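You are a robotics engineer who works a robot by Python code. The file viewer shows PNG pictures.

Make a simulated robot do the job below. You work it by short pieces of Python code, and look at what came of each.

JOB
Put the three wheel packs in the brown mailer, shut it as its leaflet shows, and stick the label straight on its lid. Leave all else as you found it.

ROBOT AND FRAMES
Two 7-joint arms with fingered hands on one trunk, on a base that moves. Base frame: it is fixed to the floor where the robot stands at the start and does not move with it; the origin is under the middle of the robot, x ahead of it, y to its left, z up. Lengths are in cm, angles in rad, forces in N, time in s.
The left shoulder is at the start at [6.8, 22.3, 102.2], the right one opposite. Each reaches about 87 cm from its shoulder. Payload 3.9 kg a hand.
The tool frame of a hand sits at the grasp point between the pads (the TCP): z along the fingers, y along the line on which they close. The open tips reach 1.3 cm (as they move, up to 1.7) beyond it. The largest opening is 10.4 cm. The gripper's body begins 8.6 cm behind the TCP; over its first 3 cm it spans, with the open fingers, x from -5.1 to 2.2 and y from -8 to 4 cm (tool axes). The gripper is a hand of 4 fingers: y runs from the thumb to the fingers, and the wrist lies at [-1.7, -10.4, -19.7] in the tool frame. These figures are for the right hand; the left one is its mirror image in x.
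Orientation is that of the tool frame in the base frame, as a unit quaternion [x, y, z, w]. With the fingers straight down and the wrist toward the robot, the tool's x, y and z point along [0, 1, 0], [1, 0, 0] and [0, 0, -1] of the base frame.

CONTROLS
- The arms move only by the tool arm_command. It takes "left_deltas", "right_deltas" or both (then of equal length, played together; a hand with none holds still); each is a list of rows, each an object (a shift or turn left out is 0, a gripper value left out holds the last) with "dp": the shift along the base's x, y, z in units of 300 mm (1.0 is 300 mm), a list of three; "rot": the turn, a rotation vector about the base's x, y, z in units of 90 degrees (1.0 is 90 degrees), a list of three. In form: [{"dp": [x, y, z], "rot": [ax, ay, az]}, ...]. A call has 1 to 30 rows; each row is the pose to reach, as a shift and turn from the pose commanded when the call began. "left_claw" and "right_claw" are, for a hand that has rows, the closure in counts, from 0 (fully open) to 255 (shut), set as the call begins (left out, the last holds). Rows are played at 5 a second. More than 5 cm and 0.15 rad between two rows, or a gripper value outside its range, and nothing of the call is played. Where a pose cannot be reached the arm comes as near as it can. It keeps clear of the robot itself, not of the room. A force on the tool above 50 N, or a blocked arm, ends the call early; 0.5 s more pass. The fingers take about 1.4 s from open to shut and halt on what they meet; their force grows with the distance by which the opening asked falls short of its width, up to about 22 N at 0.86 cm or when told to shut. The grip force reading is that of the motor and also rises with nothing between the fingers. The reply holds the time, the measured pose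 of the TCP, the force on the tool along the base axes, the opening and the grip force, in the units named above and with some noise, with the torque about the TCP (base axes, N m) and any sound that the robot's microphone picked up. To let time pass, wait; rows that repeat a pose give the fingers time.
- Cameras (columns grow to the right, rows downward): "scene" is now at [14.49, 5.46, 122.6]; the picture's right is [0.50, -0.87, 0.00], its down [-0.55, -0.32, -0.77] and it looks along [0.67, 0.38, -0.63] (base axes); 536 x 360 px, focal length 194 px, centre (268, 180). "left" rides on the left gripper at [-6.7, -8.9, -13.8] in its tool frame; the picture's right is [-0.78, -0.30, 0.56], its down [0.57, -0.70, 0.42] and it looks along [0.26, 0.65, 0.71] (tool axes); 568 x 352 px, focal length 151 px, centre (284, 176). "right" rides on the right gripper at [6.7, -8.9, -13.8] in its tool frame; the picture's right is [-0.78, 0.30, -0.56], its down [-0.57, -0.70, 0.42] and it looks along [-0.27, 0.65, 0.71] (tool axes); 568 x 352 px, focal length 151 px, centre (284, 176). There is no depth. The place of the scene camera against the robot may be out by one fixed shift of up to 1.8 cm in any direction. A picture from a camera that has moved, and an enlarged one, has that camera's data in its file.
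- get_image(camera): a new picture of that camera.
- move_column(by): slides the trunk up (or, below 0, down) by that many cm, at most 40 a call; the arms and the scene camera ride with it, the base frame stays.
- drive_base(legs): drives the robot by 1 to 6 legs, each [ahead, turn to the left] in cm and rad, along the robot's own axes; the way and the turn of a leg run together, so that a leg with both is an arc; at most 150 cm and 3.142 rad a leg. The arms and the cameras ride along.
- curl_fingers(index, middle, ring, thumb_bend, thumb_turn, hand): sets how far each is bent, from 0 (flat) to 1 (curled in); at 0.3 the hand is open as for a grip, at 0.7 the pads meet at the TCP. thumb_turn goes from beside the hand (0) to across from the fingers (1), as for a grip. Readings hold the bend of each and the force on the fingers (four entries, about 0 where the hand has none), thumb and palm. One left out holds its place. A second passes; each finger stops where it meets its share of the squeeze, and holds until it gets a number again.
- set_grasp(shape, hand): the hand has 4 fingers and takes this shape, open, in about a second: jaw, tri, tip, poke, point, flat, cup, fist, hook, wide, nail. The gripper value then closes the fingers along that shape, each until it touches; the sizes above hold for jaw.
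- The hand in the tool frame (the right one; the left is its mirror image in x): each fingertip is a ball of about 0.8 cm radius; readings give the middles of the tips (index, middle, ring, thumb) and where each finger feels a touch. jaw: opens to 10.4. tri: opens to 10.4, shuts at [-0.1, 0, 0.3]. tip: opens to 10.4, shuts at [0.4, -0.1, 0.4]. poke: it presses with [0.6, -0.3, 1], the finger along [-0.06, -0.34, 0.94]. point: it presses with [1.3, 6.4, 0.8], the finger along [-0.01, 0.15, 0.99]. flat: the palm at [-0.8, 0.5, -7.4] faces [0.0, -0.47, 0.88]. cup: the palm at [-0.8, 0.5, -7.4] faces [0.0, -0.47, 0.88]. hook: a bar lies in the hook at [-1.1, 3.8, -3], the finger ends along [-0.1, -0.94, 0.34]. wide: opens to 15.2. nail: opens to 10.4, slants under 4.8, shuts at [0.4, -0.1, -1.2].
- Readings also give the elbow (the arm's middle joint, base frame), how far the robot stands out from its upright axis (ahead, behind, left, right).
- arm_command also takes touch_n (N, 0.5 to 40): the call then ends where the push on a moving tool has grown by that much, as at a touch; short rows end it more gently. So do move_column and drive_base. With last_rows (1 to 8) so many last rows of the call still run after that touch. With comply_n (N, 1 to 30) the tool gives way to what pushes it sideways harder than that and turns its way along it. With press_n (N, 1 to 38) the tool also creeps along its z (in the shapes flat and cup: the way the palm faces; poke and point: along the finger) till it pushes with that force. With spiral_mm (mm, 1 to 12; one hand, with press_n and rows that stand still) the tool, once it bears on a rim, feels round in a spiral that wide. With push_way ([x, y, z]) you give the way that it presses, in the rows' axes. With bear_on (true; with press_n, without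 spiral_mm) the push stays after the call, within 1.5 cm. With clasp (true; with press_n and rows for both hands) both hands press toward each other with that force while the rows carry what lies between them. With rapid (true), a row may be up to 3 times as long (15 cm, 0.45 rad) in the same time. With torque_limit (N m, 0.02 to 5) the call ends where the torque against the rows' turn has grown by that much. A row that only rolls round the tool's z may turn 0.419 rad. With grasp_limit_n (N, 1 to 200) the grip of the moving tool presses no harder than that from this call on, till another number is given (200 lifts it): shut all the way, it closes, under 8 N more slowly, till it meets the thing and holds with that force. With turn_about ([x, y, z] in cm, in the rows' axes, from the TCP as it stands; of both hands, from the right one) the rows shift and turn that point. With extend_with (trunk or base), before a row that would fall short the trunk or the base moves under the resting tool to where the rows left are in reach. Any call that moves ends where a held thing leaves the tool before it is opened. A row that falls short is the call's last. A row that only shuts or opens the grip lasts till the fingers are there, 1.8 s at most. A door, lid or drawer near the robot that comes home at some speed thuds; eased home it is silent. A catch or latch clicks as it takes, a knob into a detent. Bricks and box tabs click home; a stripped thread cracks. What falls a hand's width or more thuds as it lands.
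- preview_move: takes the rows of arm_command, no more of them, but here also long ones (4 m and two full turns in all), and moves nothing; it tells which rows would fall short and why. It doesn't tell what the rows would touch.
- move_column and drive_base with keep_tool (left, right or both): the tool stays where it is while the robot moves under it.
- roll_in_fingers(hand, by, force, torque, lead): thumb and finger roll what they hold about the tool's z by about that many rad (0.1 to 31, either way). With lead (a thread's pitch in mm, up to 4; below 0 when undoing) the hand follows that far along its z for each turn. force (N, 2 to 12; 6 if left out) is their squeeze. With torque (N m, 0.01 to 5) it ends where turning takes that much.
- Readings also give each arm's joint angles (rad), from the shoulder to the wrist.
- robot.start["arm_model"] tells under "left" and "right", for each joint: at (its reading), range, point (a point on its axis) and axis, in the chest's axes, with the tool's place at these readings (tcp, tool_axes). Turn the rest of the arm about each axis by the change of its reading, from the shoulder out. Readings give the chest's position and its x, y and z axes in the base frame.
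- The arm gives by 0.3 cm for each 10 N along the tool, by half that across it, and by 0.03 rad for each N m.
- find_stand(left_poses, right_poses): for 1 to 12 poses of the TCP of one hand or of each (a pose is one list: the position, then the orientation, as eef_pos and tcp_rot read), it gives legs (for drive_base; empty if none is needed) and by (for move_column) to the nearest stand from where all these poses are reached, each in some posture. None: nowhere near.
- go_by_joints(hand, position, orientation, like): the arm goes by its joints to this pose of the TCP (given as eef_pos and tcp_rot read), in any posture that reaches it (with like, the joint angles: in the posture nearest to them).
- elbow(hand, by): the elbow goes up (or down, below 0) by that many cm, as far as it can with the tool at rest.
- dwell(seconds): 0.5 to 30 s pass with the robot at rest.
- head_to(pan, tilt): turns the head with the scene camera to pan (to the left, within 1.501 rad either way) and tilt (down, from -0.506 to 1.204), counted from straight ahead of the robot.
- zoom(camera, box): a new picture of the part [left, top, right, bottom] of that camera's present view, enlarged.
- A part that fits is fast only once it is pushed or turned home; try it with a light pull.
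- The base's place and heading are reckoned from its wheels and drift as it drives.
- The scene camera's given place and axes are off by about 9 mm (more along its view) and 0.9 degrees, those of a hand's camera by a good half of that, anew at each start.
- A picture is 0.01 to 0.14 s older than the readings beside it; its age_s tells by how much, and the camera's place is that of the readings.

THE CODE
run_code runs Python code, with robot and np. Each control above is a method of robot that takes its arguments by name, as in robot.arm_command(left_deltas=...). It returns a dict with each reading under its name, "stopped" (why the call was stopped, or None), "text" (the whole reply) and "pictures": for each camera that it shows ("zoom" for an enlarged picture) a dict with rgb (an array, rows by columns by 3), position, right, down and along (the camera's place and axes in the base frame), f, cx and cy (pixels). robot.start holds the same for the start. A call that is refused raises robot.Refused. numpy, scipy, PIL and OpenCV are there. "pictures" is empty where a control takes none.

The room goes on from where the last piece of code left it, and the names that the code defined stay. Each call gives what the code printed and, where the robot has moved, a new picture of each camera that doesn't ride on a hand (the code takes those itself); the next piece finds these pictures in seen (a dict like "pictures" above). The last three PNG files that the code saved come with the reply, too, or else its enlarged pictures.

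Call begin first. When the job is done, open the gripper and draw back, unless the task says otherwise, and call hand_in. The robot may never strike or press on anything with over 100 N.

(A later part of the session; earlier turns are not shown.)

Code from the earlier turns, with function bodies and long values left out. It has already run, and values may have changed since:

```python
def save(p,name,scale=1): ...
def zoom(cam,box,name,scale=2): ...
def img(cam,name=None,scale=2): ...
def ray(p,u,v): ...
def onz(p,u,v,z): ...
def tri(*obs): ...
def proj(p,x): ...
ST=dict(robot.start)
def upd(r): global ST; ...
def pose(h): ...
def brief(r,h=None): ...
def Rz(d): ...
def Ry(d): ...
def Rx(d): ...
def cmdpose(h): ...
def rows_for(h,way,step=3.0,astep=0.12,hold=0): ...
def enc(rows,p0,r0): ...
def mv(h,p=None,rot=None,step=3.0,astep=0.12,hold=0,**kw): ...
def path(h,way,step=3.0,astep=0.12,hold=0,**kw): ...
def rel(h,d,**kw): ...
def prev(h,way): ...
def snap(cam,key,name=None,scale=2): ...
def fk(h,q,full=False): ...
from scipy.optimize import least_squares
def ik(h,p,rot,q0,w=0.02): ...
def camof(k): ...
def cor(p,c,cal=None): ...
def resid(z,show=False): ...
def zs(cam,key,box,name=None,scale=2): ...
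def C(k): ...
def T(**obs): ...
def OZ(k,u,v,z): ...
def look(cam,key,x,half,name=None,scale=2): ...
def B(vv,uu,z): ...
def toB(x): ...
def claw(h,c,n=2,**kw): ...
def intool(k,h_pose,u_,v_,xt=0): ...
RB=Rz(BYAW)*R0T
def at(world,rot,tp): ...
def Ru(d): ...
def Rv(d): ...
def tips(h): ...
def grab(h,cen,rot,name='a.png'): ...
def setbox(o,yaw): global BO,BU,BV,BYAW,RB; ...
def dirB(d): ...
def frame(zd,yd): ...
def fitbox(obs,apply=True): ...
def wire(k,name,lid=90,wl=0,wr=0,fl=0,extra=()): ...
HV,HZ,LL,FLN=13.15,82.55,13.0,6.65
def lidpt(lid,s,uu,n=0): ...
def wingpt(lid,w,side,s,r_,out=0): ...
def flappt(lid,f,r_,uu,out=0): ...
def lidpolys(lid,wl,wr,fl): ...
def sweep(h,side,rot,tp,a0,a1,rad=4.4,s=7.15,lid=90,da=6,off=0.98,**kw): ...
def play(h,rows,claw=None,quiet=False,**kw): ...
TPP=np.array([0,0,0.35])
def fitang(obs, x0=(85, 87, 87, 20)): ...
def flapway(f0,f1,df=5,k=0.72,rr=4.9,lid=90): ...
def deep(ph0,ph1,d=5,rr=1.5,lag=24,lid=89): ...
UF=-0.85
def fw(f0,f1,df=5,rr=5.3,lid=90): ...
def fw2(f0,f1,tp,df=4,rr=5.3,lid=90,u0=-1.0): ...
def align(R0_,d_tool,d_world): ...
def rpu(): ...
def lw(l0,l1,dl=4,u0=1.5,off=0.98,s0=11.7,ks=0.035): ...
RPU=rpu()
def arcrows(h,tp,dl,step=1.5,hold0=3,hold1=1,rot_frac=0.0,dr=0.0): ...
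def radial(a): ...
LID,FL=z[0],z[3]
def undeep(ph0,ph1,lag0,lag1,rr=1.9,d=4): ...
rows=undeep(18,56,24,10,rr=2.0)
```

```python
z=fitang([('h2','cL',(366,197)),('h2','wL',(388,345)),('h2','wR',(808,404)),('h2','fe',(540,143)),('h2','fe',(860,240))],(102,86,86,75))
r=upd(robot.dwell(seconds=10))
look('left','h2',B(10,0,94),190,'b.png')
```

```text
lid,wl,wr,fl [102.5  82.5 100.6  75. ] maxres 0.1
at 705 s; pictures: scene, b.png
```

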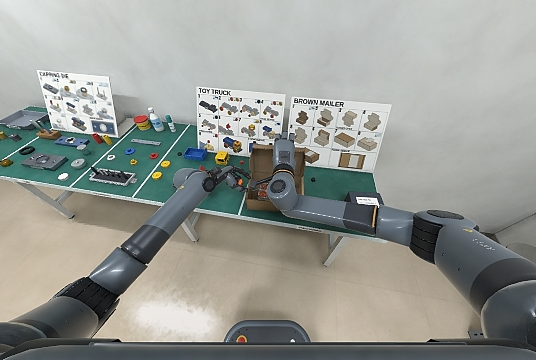

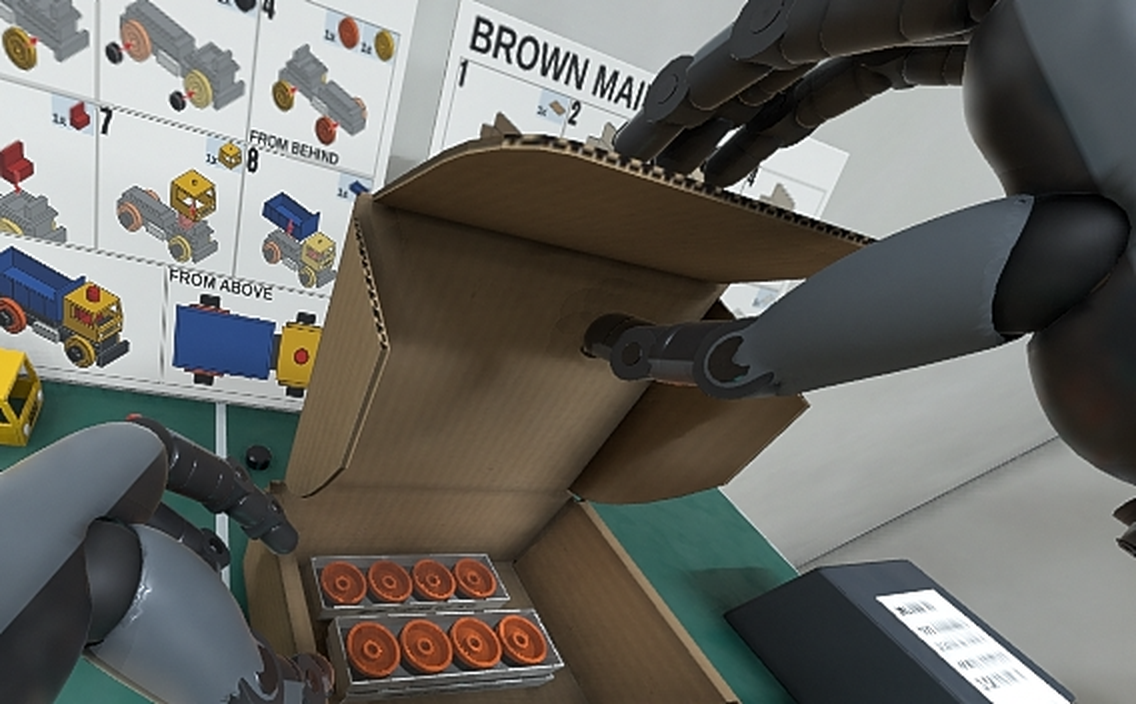

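```python
LID,FL=102.5,75
d=B(*flappt(LID,FL,10.5,0))-B(*flappt(LID,FL,2,0))
r=rel('right',d,step=1.2)
r=rel('right',[-3,0,4],step=1.5)
from scipy.spatial.transform import Rotation as Rot
def RP(th): return Ru(th-35)*RPU*Rot.from_euler('x',8,degrees=True)
print(RP(35).as_matrix().round(2))
r=upd(robot.curl_fingers(hand='right',index=0.26,middle=1,ring=1,thumb_bend=0.22,thumb_turn=1))
r=upd(robot.dwell(seconds=1.5)); print(ST['right_fingertips'],ST['right_bend'])
ti=np.array(ST['right_fingertips'][0])
def fp(l,f,rr,out=0.97,uu=6.3,th=None):
    if th is None: th=np.clip(l+90-f,20,80)
    return (at(B(*flappt(l,f,rr,uu,out)),RP(th),ti),RP(th))
way=[fp(LID,FL,5,4),fp(LID,FL,5),fp(95,92,4.7),fp(75,96,4.5),fp(55,100,4.5),fp(36,108,4.4),fp(24,108,4.3)]
for w in way: print(w[0].round(1))
prev('right',way)
pl,ql=pose('left'); print('left cam',toB(pl+ql.apply([-6.7,-8.9,-13.8])),'wrist',toB(pl+ql.apply([1.7,-10.4,-19.7])))
print(ST['right_joint angles'])
```

```text
t 706.6 stopped None
  right [69.86, 40.79, 99.64] [0.657, 0.595, 0.312, 0.34] F [0.0, -0.9, -1.6] w 4.69 gf 0.0 ff [0.0, 0.0, 0.0, 0.0, 0.0, 0.0]
  >> left_touch: [[-0.66, 3.9, 1.26], -, -, [0.57, -2.93, 1.2]]
t 707.9 stopped None
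  right [66.69, 40.75, 103.59] [0.657, 0.595, 0.312, 0.34] F [-0.1, -0.1, -0.3] w 4.69 gf 0.0 ff [0.0, 0.0, 0.1, 0.0, 0.1, 0.0]
  >> left_touch: [[-0.61, 3.91, 1.29], -, -, [0.53, -2.87, 1.24]]
[[-0.55  0.28  0.79]
 [ 0.19  0.96 -0.21]
 [-0.81  0.03 -0.58]]
[[1.24, 5.77, 0.36], [-1.16, -1.38, -2.47], [-2.93, -1.54, -2.63], [0.04, -6.68, -0.01]] [0.33, 0.85, 0.83, 0.22, 0.97]
[ 77.1  41.4 102.3]
[75.7 41.5 99.6]
[73.4 41.7 97.9]
[68.8 42.2 95.6]
[64.9 42.5 91.8]
[63.  42.7 87.1]
[62.5 42.7 84.5]
every row is in reach
right fingertips at the last pose, as now bent (base frame): [[64.0, 48.4, 83.6], [60.3, 41.8, 86.1], [60.7, 41.3, 87.8], [60.7, 36.3, 83.8]]
left cam [-1.96 15.98 98.59] wrist [-4.92 25.7  96.53]
[0.679, 0.667, -1.297, 1.951, -0.796, -1.508, 1.695]
at 711 s; pictures: scene
```

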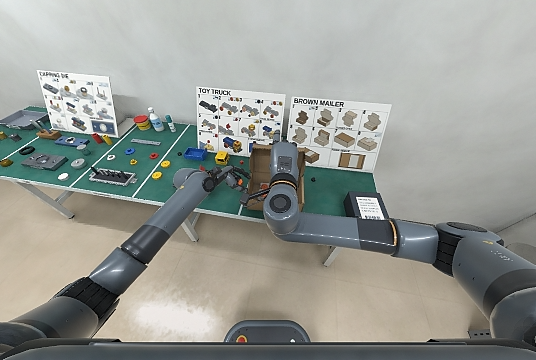

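```python
r=upd(robot.curl_fingers(hand='right',index=0.26,middle=1,ring=1,thumb_bend=0.22,thumb_turn=1))
r=upd(robot.dwell(seconds=1.5)); print(ST['right_fingertips'],ST['right_bend'])
ti=np.array(ST['right_fingertips'][0])
w0=fp(LID,FL,5,4)
r=path('right',[(np.array([68,41,106.]),RP(55)),(w0[0]+np.array([-1,0,3]),w0[1]),w0],step=2,astep=0.12,hold=1)
print(tips('right'),ST['right_joint angles'],ST['left_finger forces'])
look('left','h2',B(10,0,96),220,'b.png')
```

```text
[[1.27, 6.19, 0.1], [-1.14, -1.29, -5.13], [-2.9, -1.8, -5.24], [0.04, -6.68, -0.01]] [0.27, 0.97, 0.95, 0.22, 0.97]
t 717.9 stopped None
  right [77.0, 40.87, 102.12] [0.12, 0.987, -0.067, 0.078] F [0.0, 0.8, -0.6] w 11.51 gf 0.1 ff [0.0, 0.0, 0.0, 0.0, 0.0, 0.0]
  >> left_touch: [[-0.57, 4.03, 1.3], -, -, [0.56, -2.89, 1.2]]
[[ 13.26   6.36 100.99]
 [ 13.65  -0.01 107.83]
 [ 15.43  -0.53 108.68]
 [ 12.43  -6.55 102.88]] [1.515, 0.78, -1.447, 1.428, 1.758, -0.869, -0.463] [8.2, 0.1, 0.0, 0.0, 2.2, 0.0]
at 718 s; pictures: scene, b.png
```

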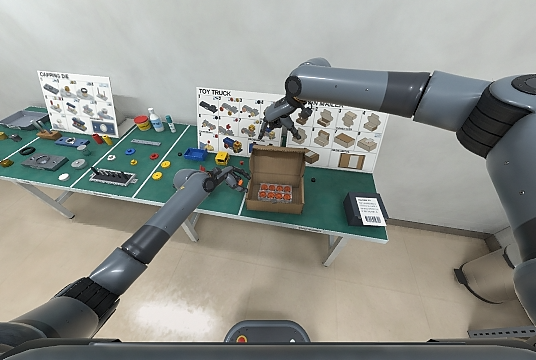

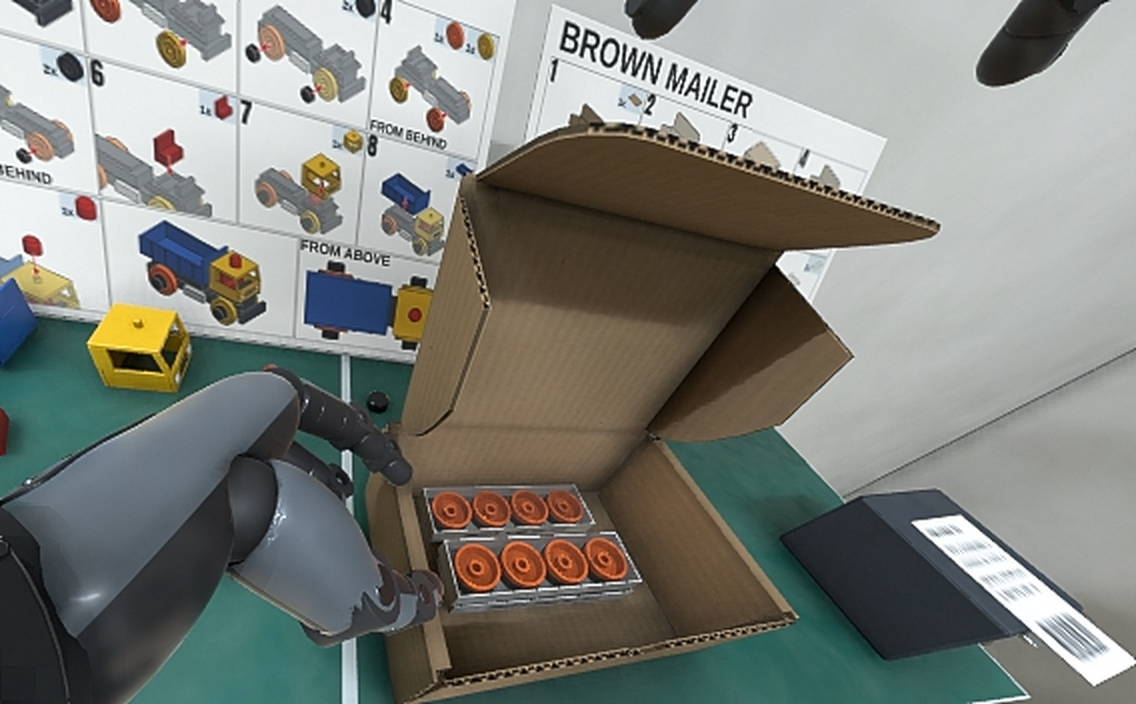

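```python
def frows(keys,dl=2.5):
    rows=[]
    for a,b in zip(keys[:-1],keys[1:]):
        a=np.array(a,float); b=np.array(b,float)
        n=int(np.ceil(max(abs(b[0]-a[0]),abs(b[1]-a[1])/1.5)/dl))
        for i in range(1,n+1): rows.append(fp(*(a+(b-a)*i/n)))
    return rows
w=fp(LID,FL,5.0)
r=mv('right',*w,step=0.6,hold=1)
print(tips('right')[0],ST['right_touch'])
r=play('right',frows([(LID,FL,5.0),(96,90,4.8),(72,96,4.5)])+[fp(72,96,4.5)])
print(tips('right')[[0,3]],ST['right_touch'],ST['left_finger forces'],ST['right_joint angles'])
look('left','h2',B(8,0,90),190,'b.png')
look('scene','h1',B(8,0,88),45,'a.png')
```

```text
t 719.3 stopped None
  right [75.76, 41.21, 99.24] [0.122, 0.987, -0.067, 0.083] F [0.6, -1.2, 0.5] w 11.51 gf 0.3 ff [0.3, 0.0, 0.1, 0.0, 0.1, 0.1]
  >> left_touch: [[-0.61, 4.0, 1.29], -, -, [0.59, -2.85, 1.2]]
[12.02  6.58 98.1 ] [[0.63, 0.25, 0.55], [-1.07, 0.19, 0.62], [-3.04, 0.09, 0.12], [0.0, -0.32, 0.1]]
t 723.5 stopped None
  right [68.29, 41.75, 95.16] [0.124, 0.97, -0.063, 0.199] F [0.6, -0.4, 1.8] w 11.43 gf 0.7 ff [1.2, 0.1, 0.0, 0.1, 0.1, 0.0]
  >> left_touch: [[-0.57, 3.95, 1.41], -, -, [0.55, -2.82, 1.35]]
  >> right_touch: [[1.41, 6.14, 0.73], -, -, -]
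[[ 4.77  6.25 93.95]
 [ 3.55 -6.48 95.64]] [[1.41, 6.14, 0.73], None, None, None] [4.4, 0.0, 0.0, 0.0, 6.5, 0.0] [1.398, 0.974, -1.669, 1.972, 0.848, -0.62, 0.26]
at 724 s; pictures: scene, b.png, a.png
```

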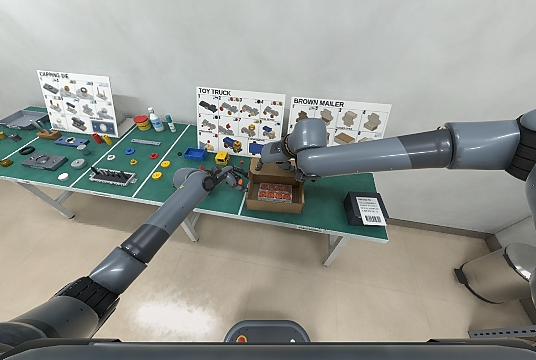

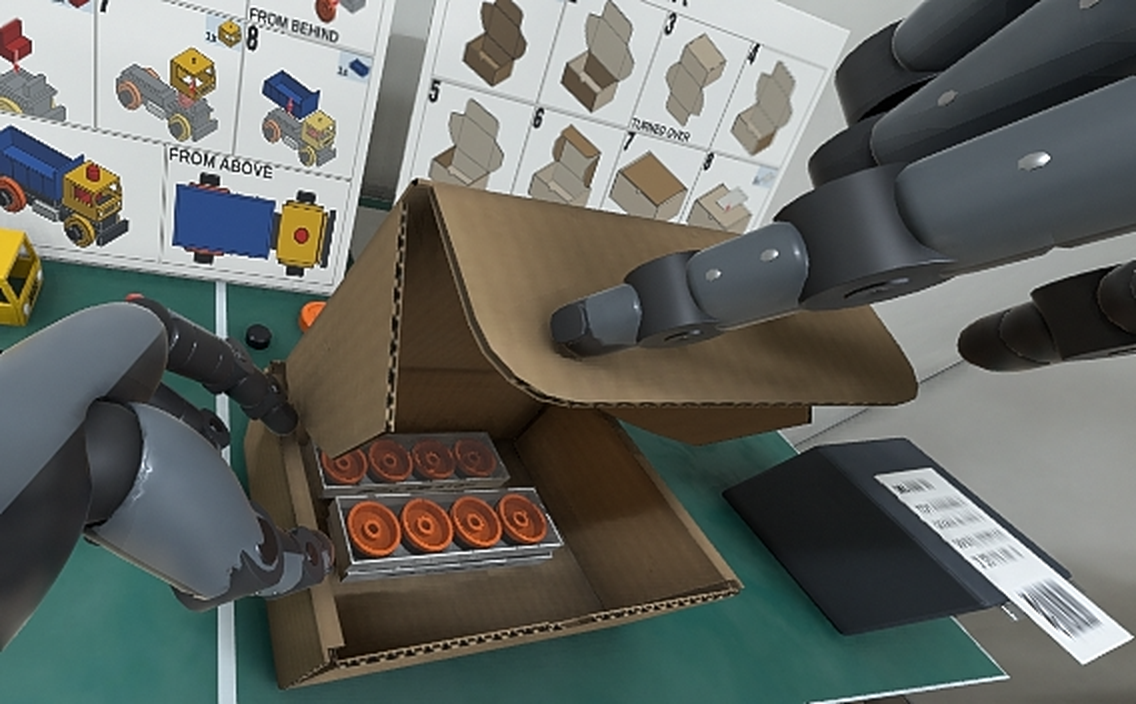

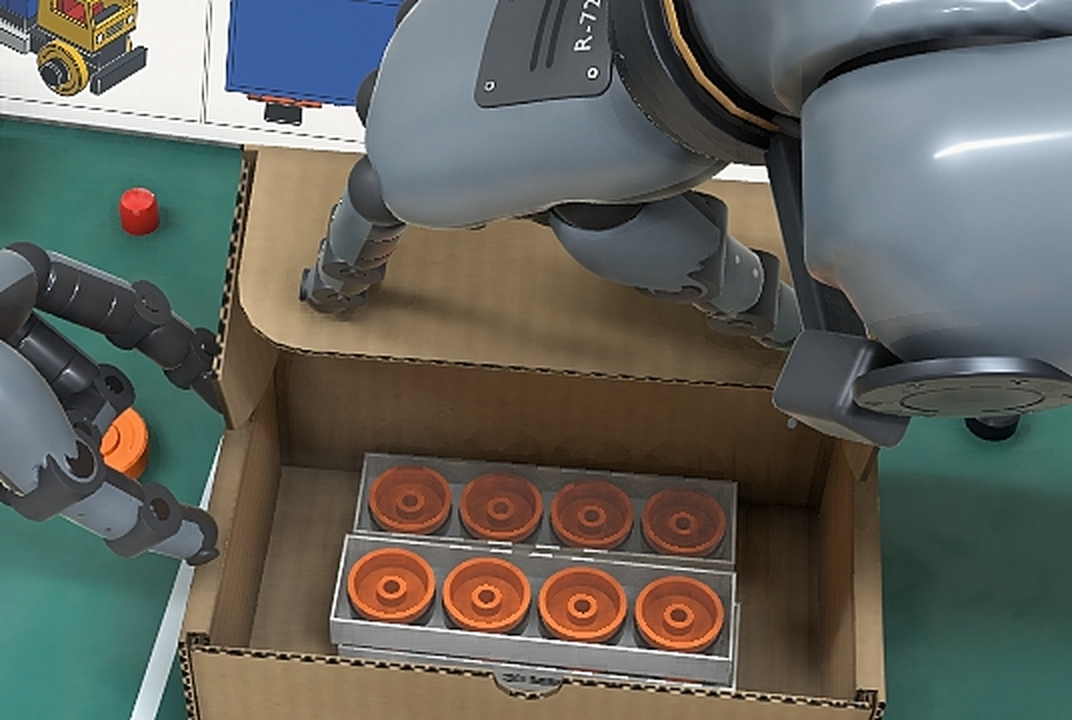

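```python
z=fitang([('h2','cL',(415,183)),('h2','wL',(390,433)),('h2','wR',(811,421)),('h2','fe',(580,405)),('h2','fe',(880,403)),('h1','cL',(250,148)),('h1','fe',(320,352)),('h1','fe',(760,386))],(72,86,86,95))
def oncoord(l,f,w):
    c=flappt(l,f,0,0); e=flappt(l,f,1,0)-c; n=flappt(l,f,0,0,1)-c
    return round((w-c)@e,2),round((w-c)@n,2)
print(oncoord(z[0],z[3],tips('right')[0]))
r=upd(robot.dwell(seconds=1)); print(ST['right_mean force'] if 'right_mean force' in ST else r['text'], ST['right_finger forces'])
```

```text
lid,wl,wr,fl [ 73.4  82.1 106.3  89.8] maxres 0.38
(np.float64(4.78), np.float64(0.3))
[-0.06, 0.2, 1.11] [1.4, 0.1, 0.0, 0.0, 0.1, 0.0]
at 725 s; pictures: scene
```

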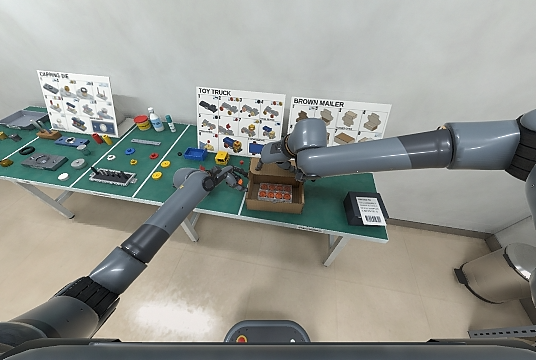

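```python
wire('h2','b.png',73,82,100,95,extra=[tips('right')[0]])
wire('h1','a.png',73,82,100,95,extra=[tips('right')[0]])
```

```text
at 725 s; pictures: b.png, a.png
```

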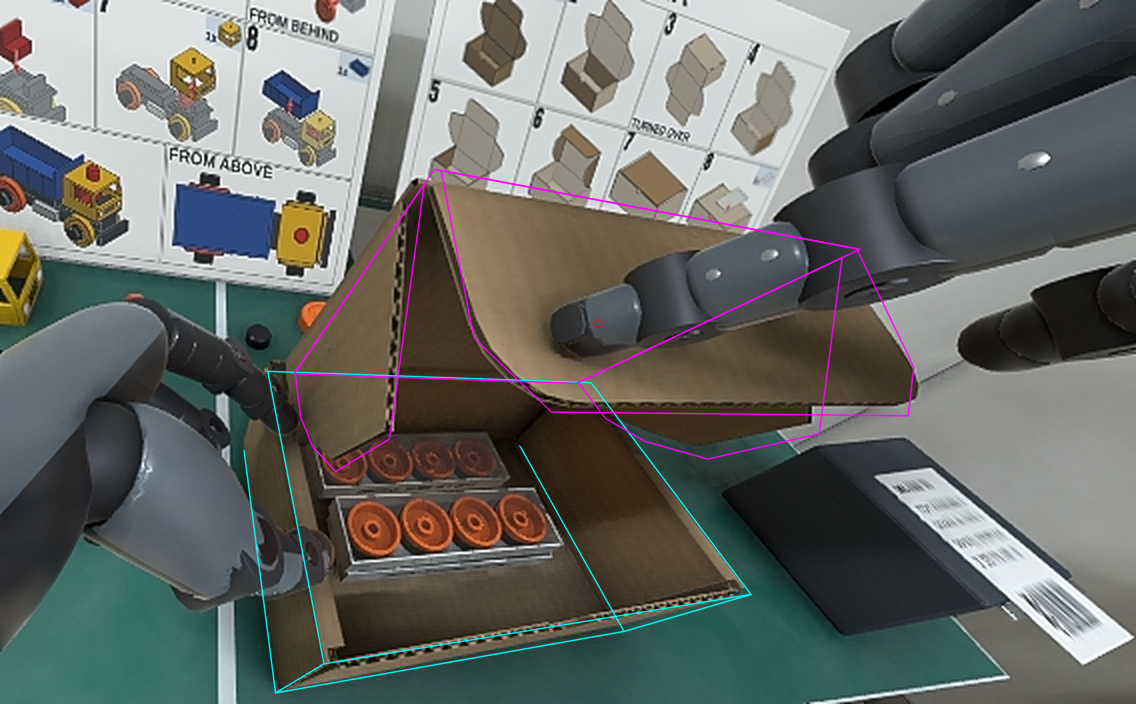

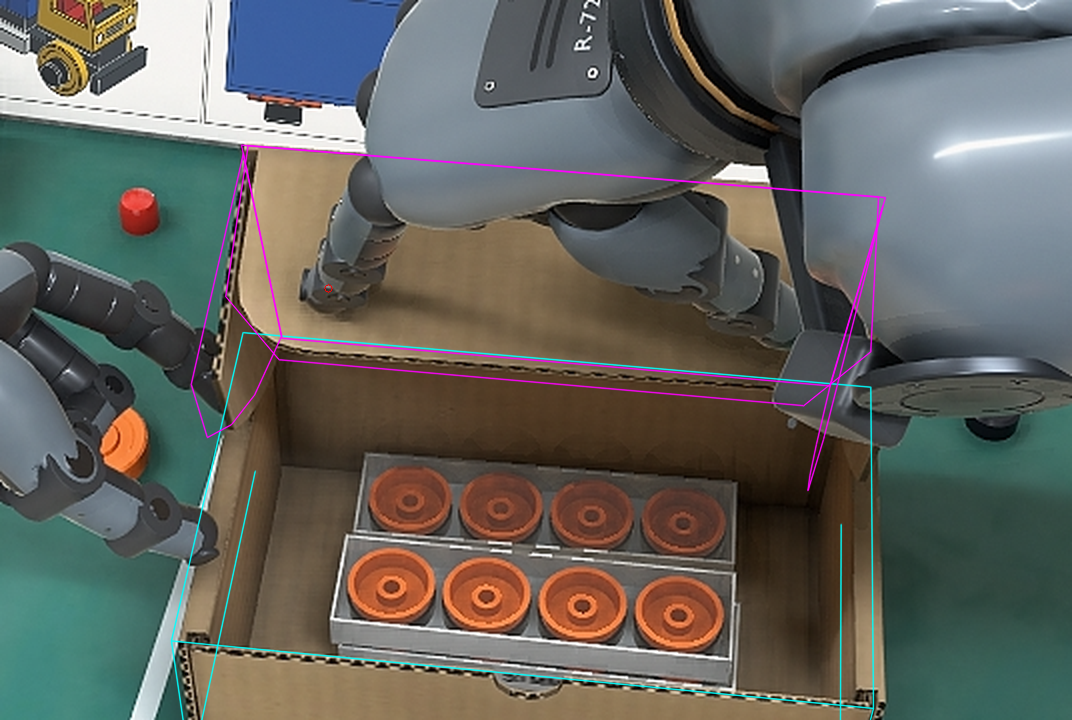

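```python
r=play('right',frows([(72,96,4.5),(50,100,4.5),(39,105,4.5)],dl=2.0)+[fp(39,105,4.5)],touch_n=9)
print(tips('right')[[0,3]],ST['right_touch'],ST['right_finger forces'],ST['left_finger forces'],ST['right_joint angles'])
look('left','h2',B(3,0,86),150,'b.png')
look('scene','h1',B(5,0,86),45,'a.png')
look('right','h3',B(1,0,84),120,'c.png')
```

```text
t 728.8 stopped None
  right [63.12, 42.25, 87.7] [0.135, 0.832, -0.047, 0.537] F [-0.5, -0.3, 1.9] w 11.56 gf 1.0 ff [1.5, 0.0, 0.1, 0.0, 0.0, 0.0]
  >> left_touch: [[-0.54, 3.89, 1.35], -, -, [0.59, -2.7, 1.34]]
  >> right_touch: [[1.4, 6.4, 0.74], -, -, -]
[[ 0.37  6.48 86.9 ]
 [-1.69 -6.44 87.22]] [[1.4, 6.4, 0.74], None, None, None] [1.5, 0.0, 0.1, 0.0, 0.0, 0.0] [4.8, 0.0, 0.1, 0.1, 7.3, 0.0] [0.822, 0.806, -1.674, 1.855, -0.723, -0.977, 0.761]
at 729 s; pictures: scene, b.png, a.png, c.png
```

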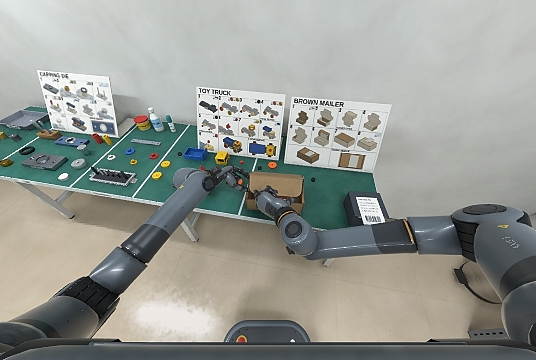

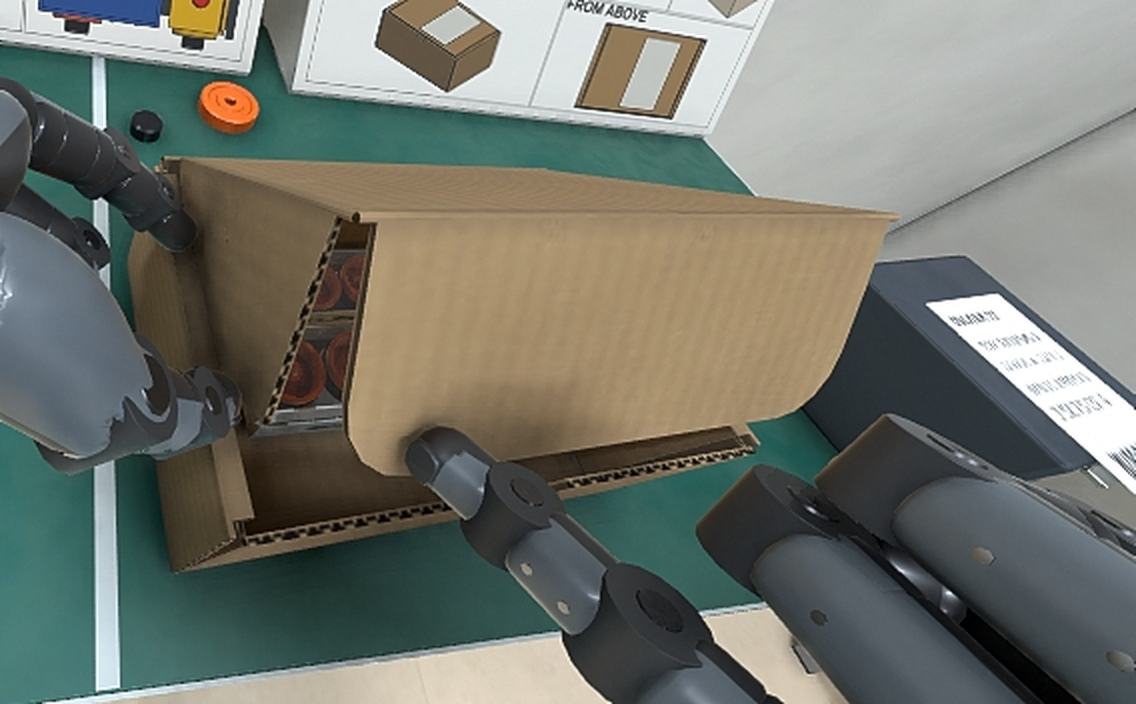

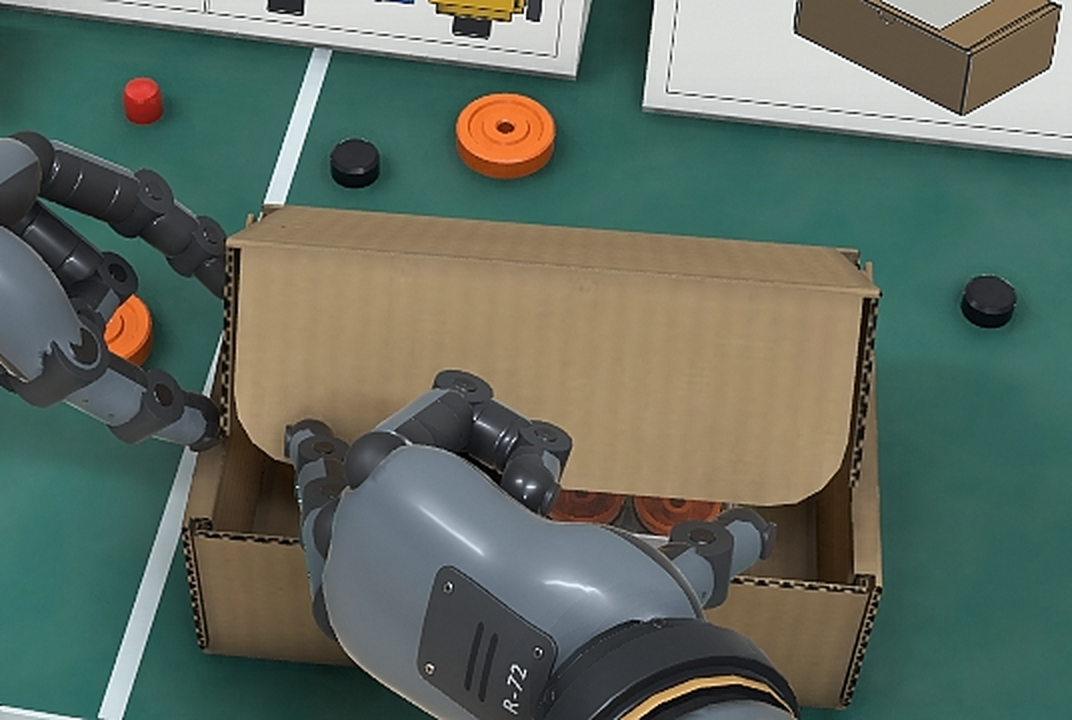

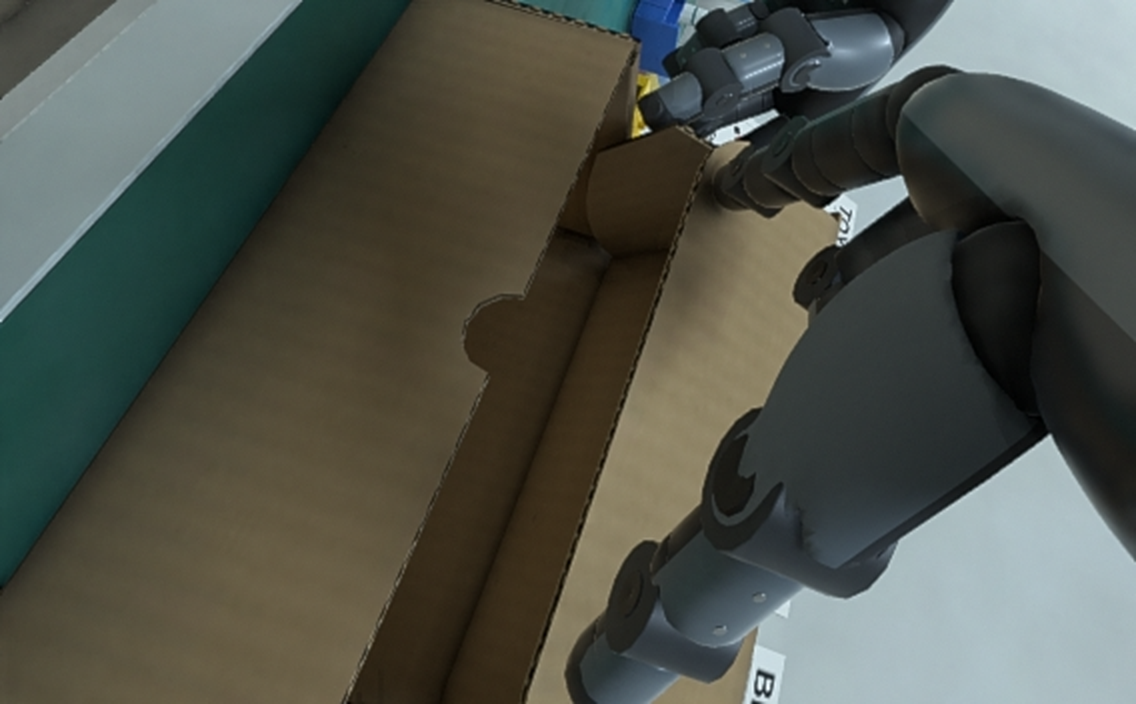

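```python
z=fitang([('h2','cL',(357,217)),('h2','cR',(892,219)),('h2','fe',(520,460)),('h2','fe',(760,420)),('h1','cL',(234,245)),('h1','cR',(874,293)),('h1','fe',(600,493)),('h1','fe',(780,505)),('h3','fe',(690,190)),('h3','fe',(530,690))],(42,86,86,108))
print(oncoord(z[0],z[3],tips('right')[0]), flappt(z[0],z[3],FLN,0))
def linefit(obs,z0=None):
    # line along u through (v,z)
    def f(x):
        out=[]
        for k,(u_,v_) in obs:
            o,d=ray(C(k),u_/2,v_/2); a,b=B(x[0],-7,x[1]),B(x[0],7,x[1]); n=np.cross(d,b-a); out.append((a-o)@n/np.linalg.norm(n))
        return out
    s=least_squares(f,[0,84]); return s.x.round(2),np.round(s.fun,2)
print('flap edge',linefit([('h2',(520,460)),('h2',(760,420)),('h1',(600,493)),('h1',(780,505)),('h3',(690,190)),('h3',(530,690))]))
print('wall top',linefit([('h2',(300,533)),('h2',(700,458)),('h1',(260,536)),('h1',(800,582)),('h3',(578,180)),('h3',(350,695))]))
print('crease',linefit([('h2',(400,220)),('h2',(860,222)),('h1',(260,248)),('h1',(840,294))]))
```

```text
lid,wl,wr,fl [ 44.3  86.   86.  104. ] maxres 0.76
(np.float64(5.84), np.float64(0.61)) [ 0.488  0.    85.887]
flap edge (array([ 0.48, 85.77]), array([ 0.11, -0.07,  0.04, -0.1 ,  0.12, -0.09]))
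wall top (array([ 0.05, 82.49]), array([ 0.16, -0.14,  0.08, -0.11,  0.02, -0.  ]))
crease (array([ 3.72, 91.88]), array([ 0.04, -0.05,  0.07, -0.07]))
at 729 s; pictures: none, as the robot has not moved
```

```python
rows=frows([(44.3,105.5,5.8),(58,92,5.8),(66,78,5.8)],dl=2.5)
for k in range(3):
    r=play('right',rows)
    if not r['stopped']: break
    p,q=pose('right'); i=int(np.argmin([np.linalg.norm(a-p) for a,b in rows])); rows=rows[i+1:]
    if not rows: break
r=mv('right',*fp(66,78,5.8,out=3.0),step=0.8,hold=2)
print(tips('right')[[0,3]],ST['right_finger forces'],ST['left_finger forces'])
look('left','h2',B(6,0,89),170,'b.png')
look('scene','h1',B(6,0,88),45,'a.png')
```

```text
Traceback (most recent call last):
  File "code124", line 3, in <module>
    r=play('right',rows)
  File "code56", line 9, in play
    r=upd(robot.arm_command(**a,**kw))
          ~~~~~~~~~~~~~~~~~^^^^^^^^^^
Refused: row 1 steps farther than a row can; nothing moved
at 729 s; pictures: scene
```

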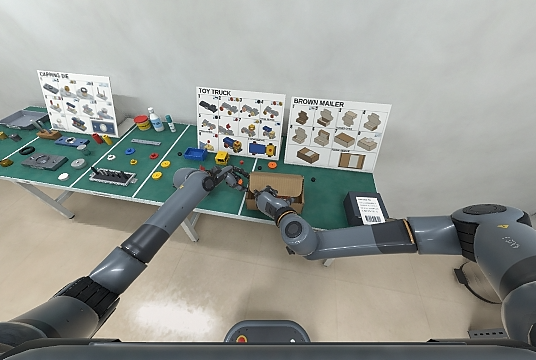

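```python
def follow(h,way,step=1.0,astep=0.1,hold=1,**kw):
    way=list(way)
    for k in range(4):
        r=path(h,way,step=step,astep=astep,hold=hold,**kw)
        if not r['stopped'] or 'held thing' not in r['stopped']: break
        p,q=pose(h); i=int(np.argmin([np.linalg.norm(a-p) for a,b in way])); way=way[min(i+1,len(way)-1):]
    return r
rows=frows([(44.3,105.5,5.8),(58,92,5.8),(66,78,5.8)],dl=2.5)
r=follow('right',rows+[fp(66,78,5.8,out=3.0)])
print(tips('right')[[0,3]],ST['right_finger forces'],ST['left_finger forces'])
look('left','h2',B(6,0,89),170,'b.png')
look('scene','h1',B(6,0,88),45,'a.png')
```

```text
t 732.3 stopped None
  right [65.22, 42.02, 97.16] [0.121, 0.985, -0.067, 0.1] F [-0.1, 0.1, 0.1] w 11.43 gf 0.1 ff [0.0, 0.0, 0.1, 0.0, 0.1, 0.0]
  >> left_touch: [[-0.59, 3.92, 1.31], -, -, [0.49, -2.88, 1.32]]
[[ 1.55  6.33 96.03]
 [ 0.56 -6.48 97.88]] [0.0, 0.0, 0.1, 0.0, 0.1, 0.0] [4.7, 0.0, 0.0, 0.1, 6.0, 0.0]
at 732 s; pictures: scene, b.png, a.png
```

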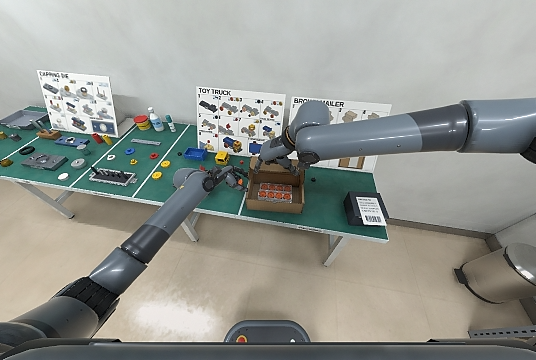

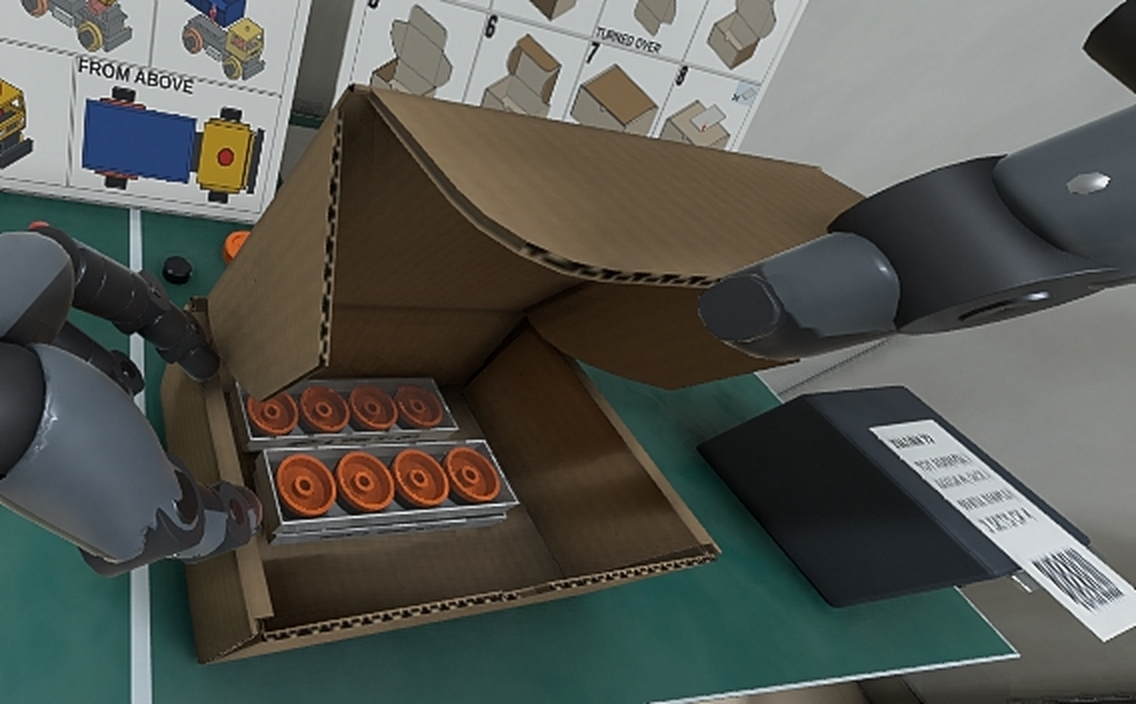

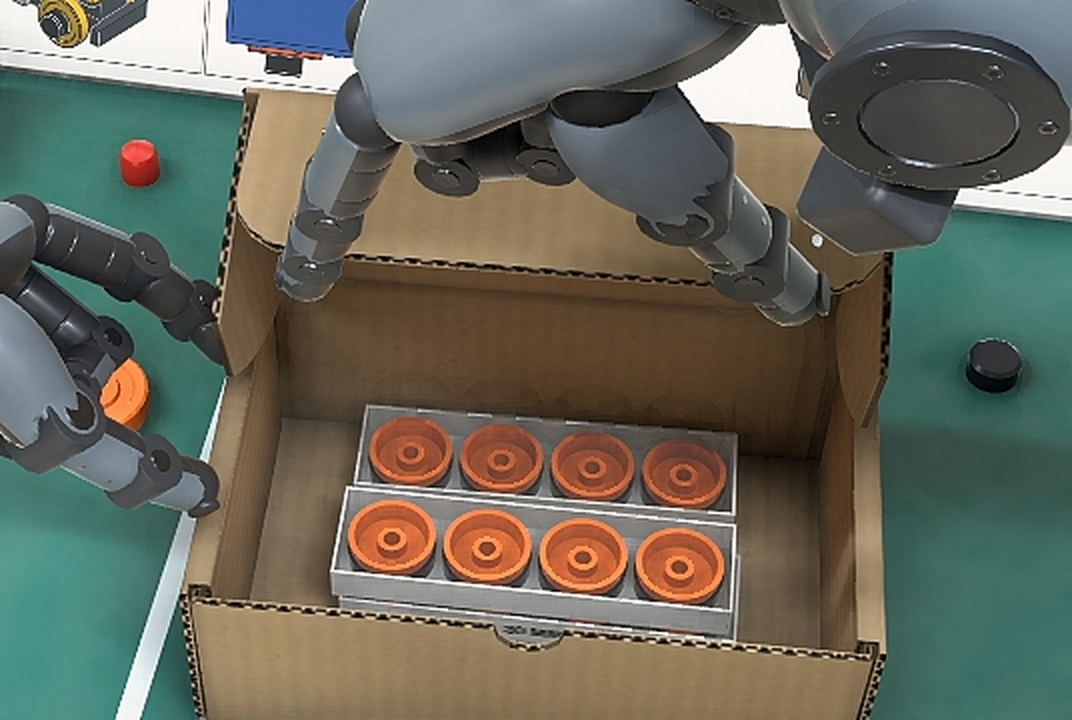

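```python
e,_=linefit([('h2',(580,273)),('h2',(700,283)),('h1',(380,258)),('h1',(700,281))]); print('flap edge',e,_)
c,_=linefit([('h2',(400,95)),('h2',(800,165)),('h1',(270,92)),('h1',(780,127))]); print('crease',c,_)
def ang(c,e):
    lid=np.degrees(np.arctan2(c[1]-HZ,HV-c[0])); d=e-c
    a=np.degrees(np.arctan2(d[1],-d[0])); return round(lid,1),round(lid-a,1),round(np.hypot(c[1]-HZ,HV-c[0]),2),round(np.hypot(*d),2)
print(ang(c,e))
```

```text
flap edge [ 4.25 94.  ] [-0.01  0.01  0.06 -0.06]
crease [10.23 94.55] [ 0.06 -0.06  0.1  -0.1 ]
(np.float64(76.3), np.float64(81.6), np.float64(12.35), np.float64(6.01))
at 732 s; pictures: none, as the robot has not moved
```

```python
z=fitang([('h2','cL',(357,90)),('h2','wL',(322,368)),('h2','fe',(580,273)),('h2','fe',(700,283))],(76,86,86,80))
z=fitang([('h1','cL',(250,91)),('h1','fe',(380,258)),('h1','fe',(700,281))],(76,86,86,80))
z=fitang([('h2','cL',(357,90)),('h2','fe',(580,273)),('h2','fe',(700,283)),('h1','cL',(250,91)),('h1','fe',(380,258)),('h1','fe',(700,281))],(76,86,86,80))
print(FLN)
LID,FL=78,80
r=path('right',[fp(LID,FL,6,out=3.5),fp(LID,FL,2.9,out=3.0)],step=1.0,hold=1)
look('right','h3',B(7,0,93),150,'c.png')
look('left','h2',B(6,0,91),170,'b.png')
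look('scene','h1',B(6,0,88),45,'a.png')
```

```text
lid,wl,wr,fl [74.4 80.3 86.  74.7] maxres 0.33
lid,wl,wr,fl [74.  86.  86.  70.9] maxres 0.15
lid,wl,wr,fl [73.8 86.  86.  71.7] maxres 0.31
6.65
t 734.5 stopped None
  right [71.34, 41.57, 99.04] [0.119, 0.987, -0.071, 0.08] F [0.3, 0.4, -0.2] w 11.42 gf 0.1 ff [0.1, 0.1, 0.0, 0.0, 0.1, 0.1]
  >> left_touch: [[-0.72, 3.93, 1.4], -, -, [0.62, -2.8, 1.29]]
at 734 s; pictures: scene, c.png, b.png, a.png
```

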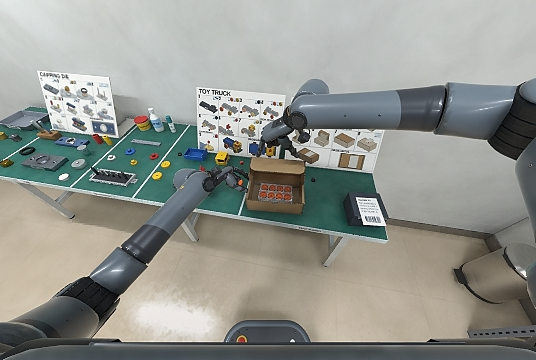

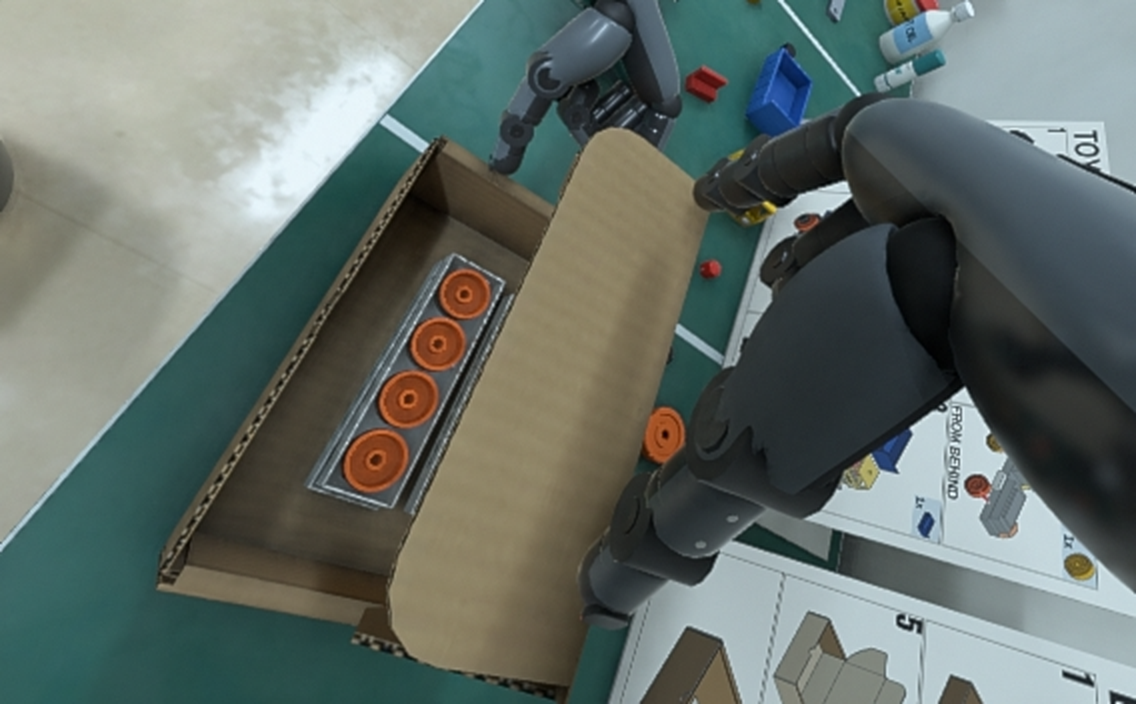

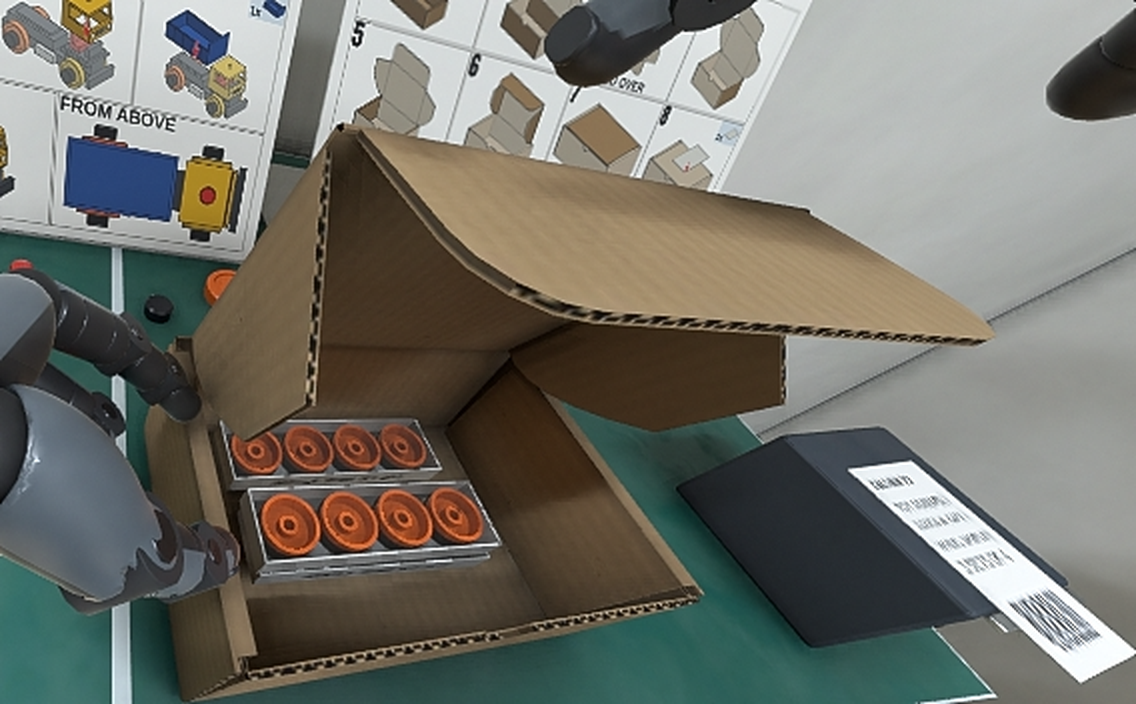

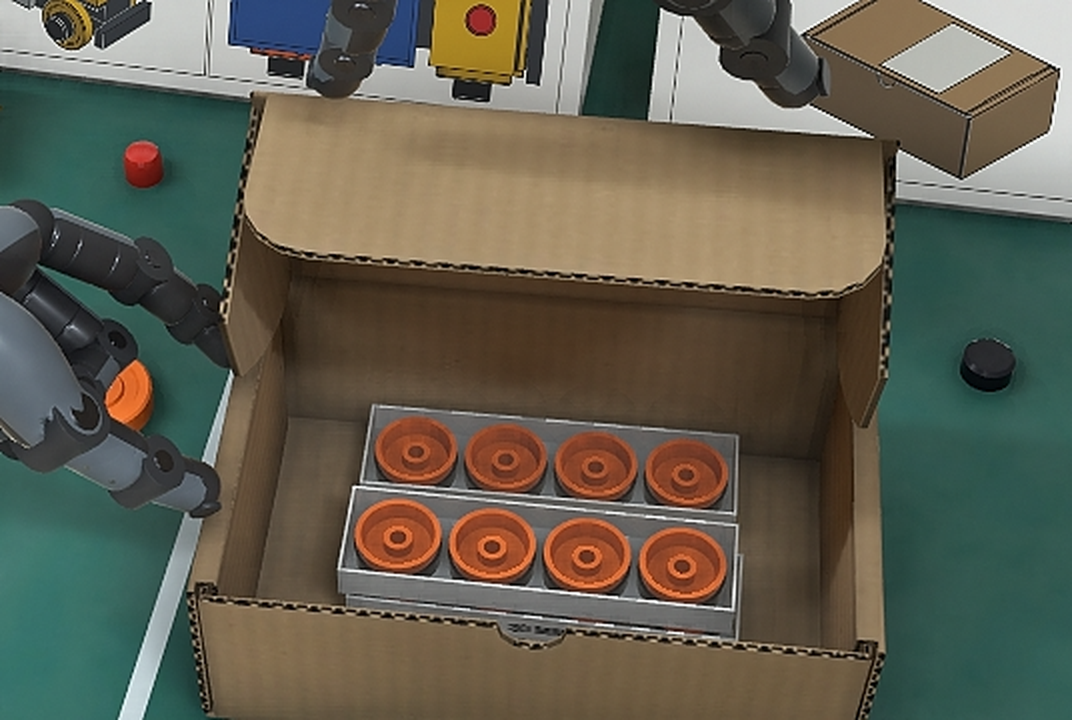

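```python
e,_=linefit([('h2',(580,314)),('h2',(950,341)),('h1',(330,256)),('h1',(780,294)),('h3',(560,205)),('h3',(420,505))]); print('flap edge',e,_)
c,_=linefit([('h2',(400,138)),('h2',(780,205)),('h1',(280,94)),('h1',(850,141)),('h3',(700,260)),('h3',(650,410))]); print('crease',c,_)
print(ang(c,e))
LID,FL=75,77
r=mv('right',*fp(LID,FL,3.3,out=2.0),step=1.0)
r=mv('right',*fp(LID,FL,3.3,out=0.5),step=0.25,touch_n=0.8)
w=tips('right')[0]; print(w,oncoord(LID,FL,w))
```

```text
flap edge [ 3.63 94.53] [ 0.07 -0.01 -0.03 -0.05  0.02 -0.  ]
crease [10.54 94.3 ] [ 0.07 -0.1   0.05  0.06 -0.14  0.06]
(np.float64(77.5), np.float64(75.6), np.float64(12.04), np.float64(6.91))
t 735.3 stopped stopped in row 2 (left hand): the held thing left the tool; the commanded pose is now the measured one
  right [71.17, 41.58, 99.06] [0.12, 0.987, -0.071, 0.08] F [0.6, 0.2, 0.2] w 11.42 gf 0.0 ff [0.1, 0.0, 0.0, 0.1, 0.0, 0.0]
  >> left_touch: [[-0.65, 3.93, 1.38], -, -, [0.55, -2.81, 1.42]]
  >> stopped in row 2 (left hand): the held thing left the tool; the commanded pose is now the measured one
t 738.5 stopped stopped in row 11 (right hand): the force on the tool changed by as much as was asked; the commanded pose now lies on the row's line, as far along as the tool got
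  right [70.22, 41.53, 96.46] [0.12, 0.987, -0.065, 0.082] F [0.7, 1.0, 0.7] w 11.65 gf 0.3 ff [0.5, 0.0, 0.1, 0.0, 0.1, 0.0]
  >> left_touch: [[-0.58, 3.91, 1.39], -, -, [0.55, -2.78, 1.33]]
  >> right_touch: [[1.43, 6.51, 0.65], -, -, -]
  >> stopped in row 11 (right hand): the force on the tool changed by as much as was asked; the commanded pose now lies on the row's line, as far along as the tool got
[ 6.49  6.44 95.47] (np.float64(3.28), np.float64(0.48))
at 739 s; pictures: scene
```

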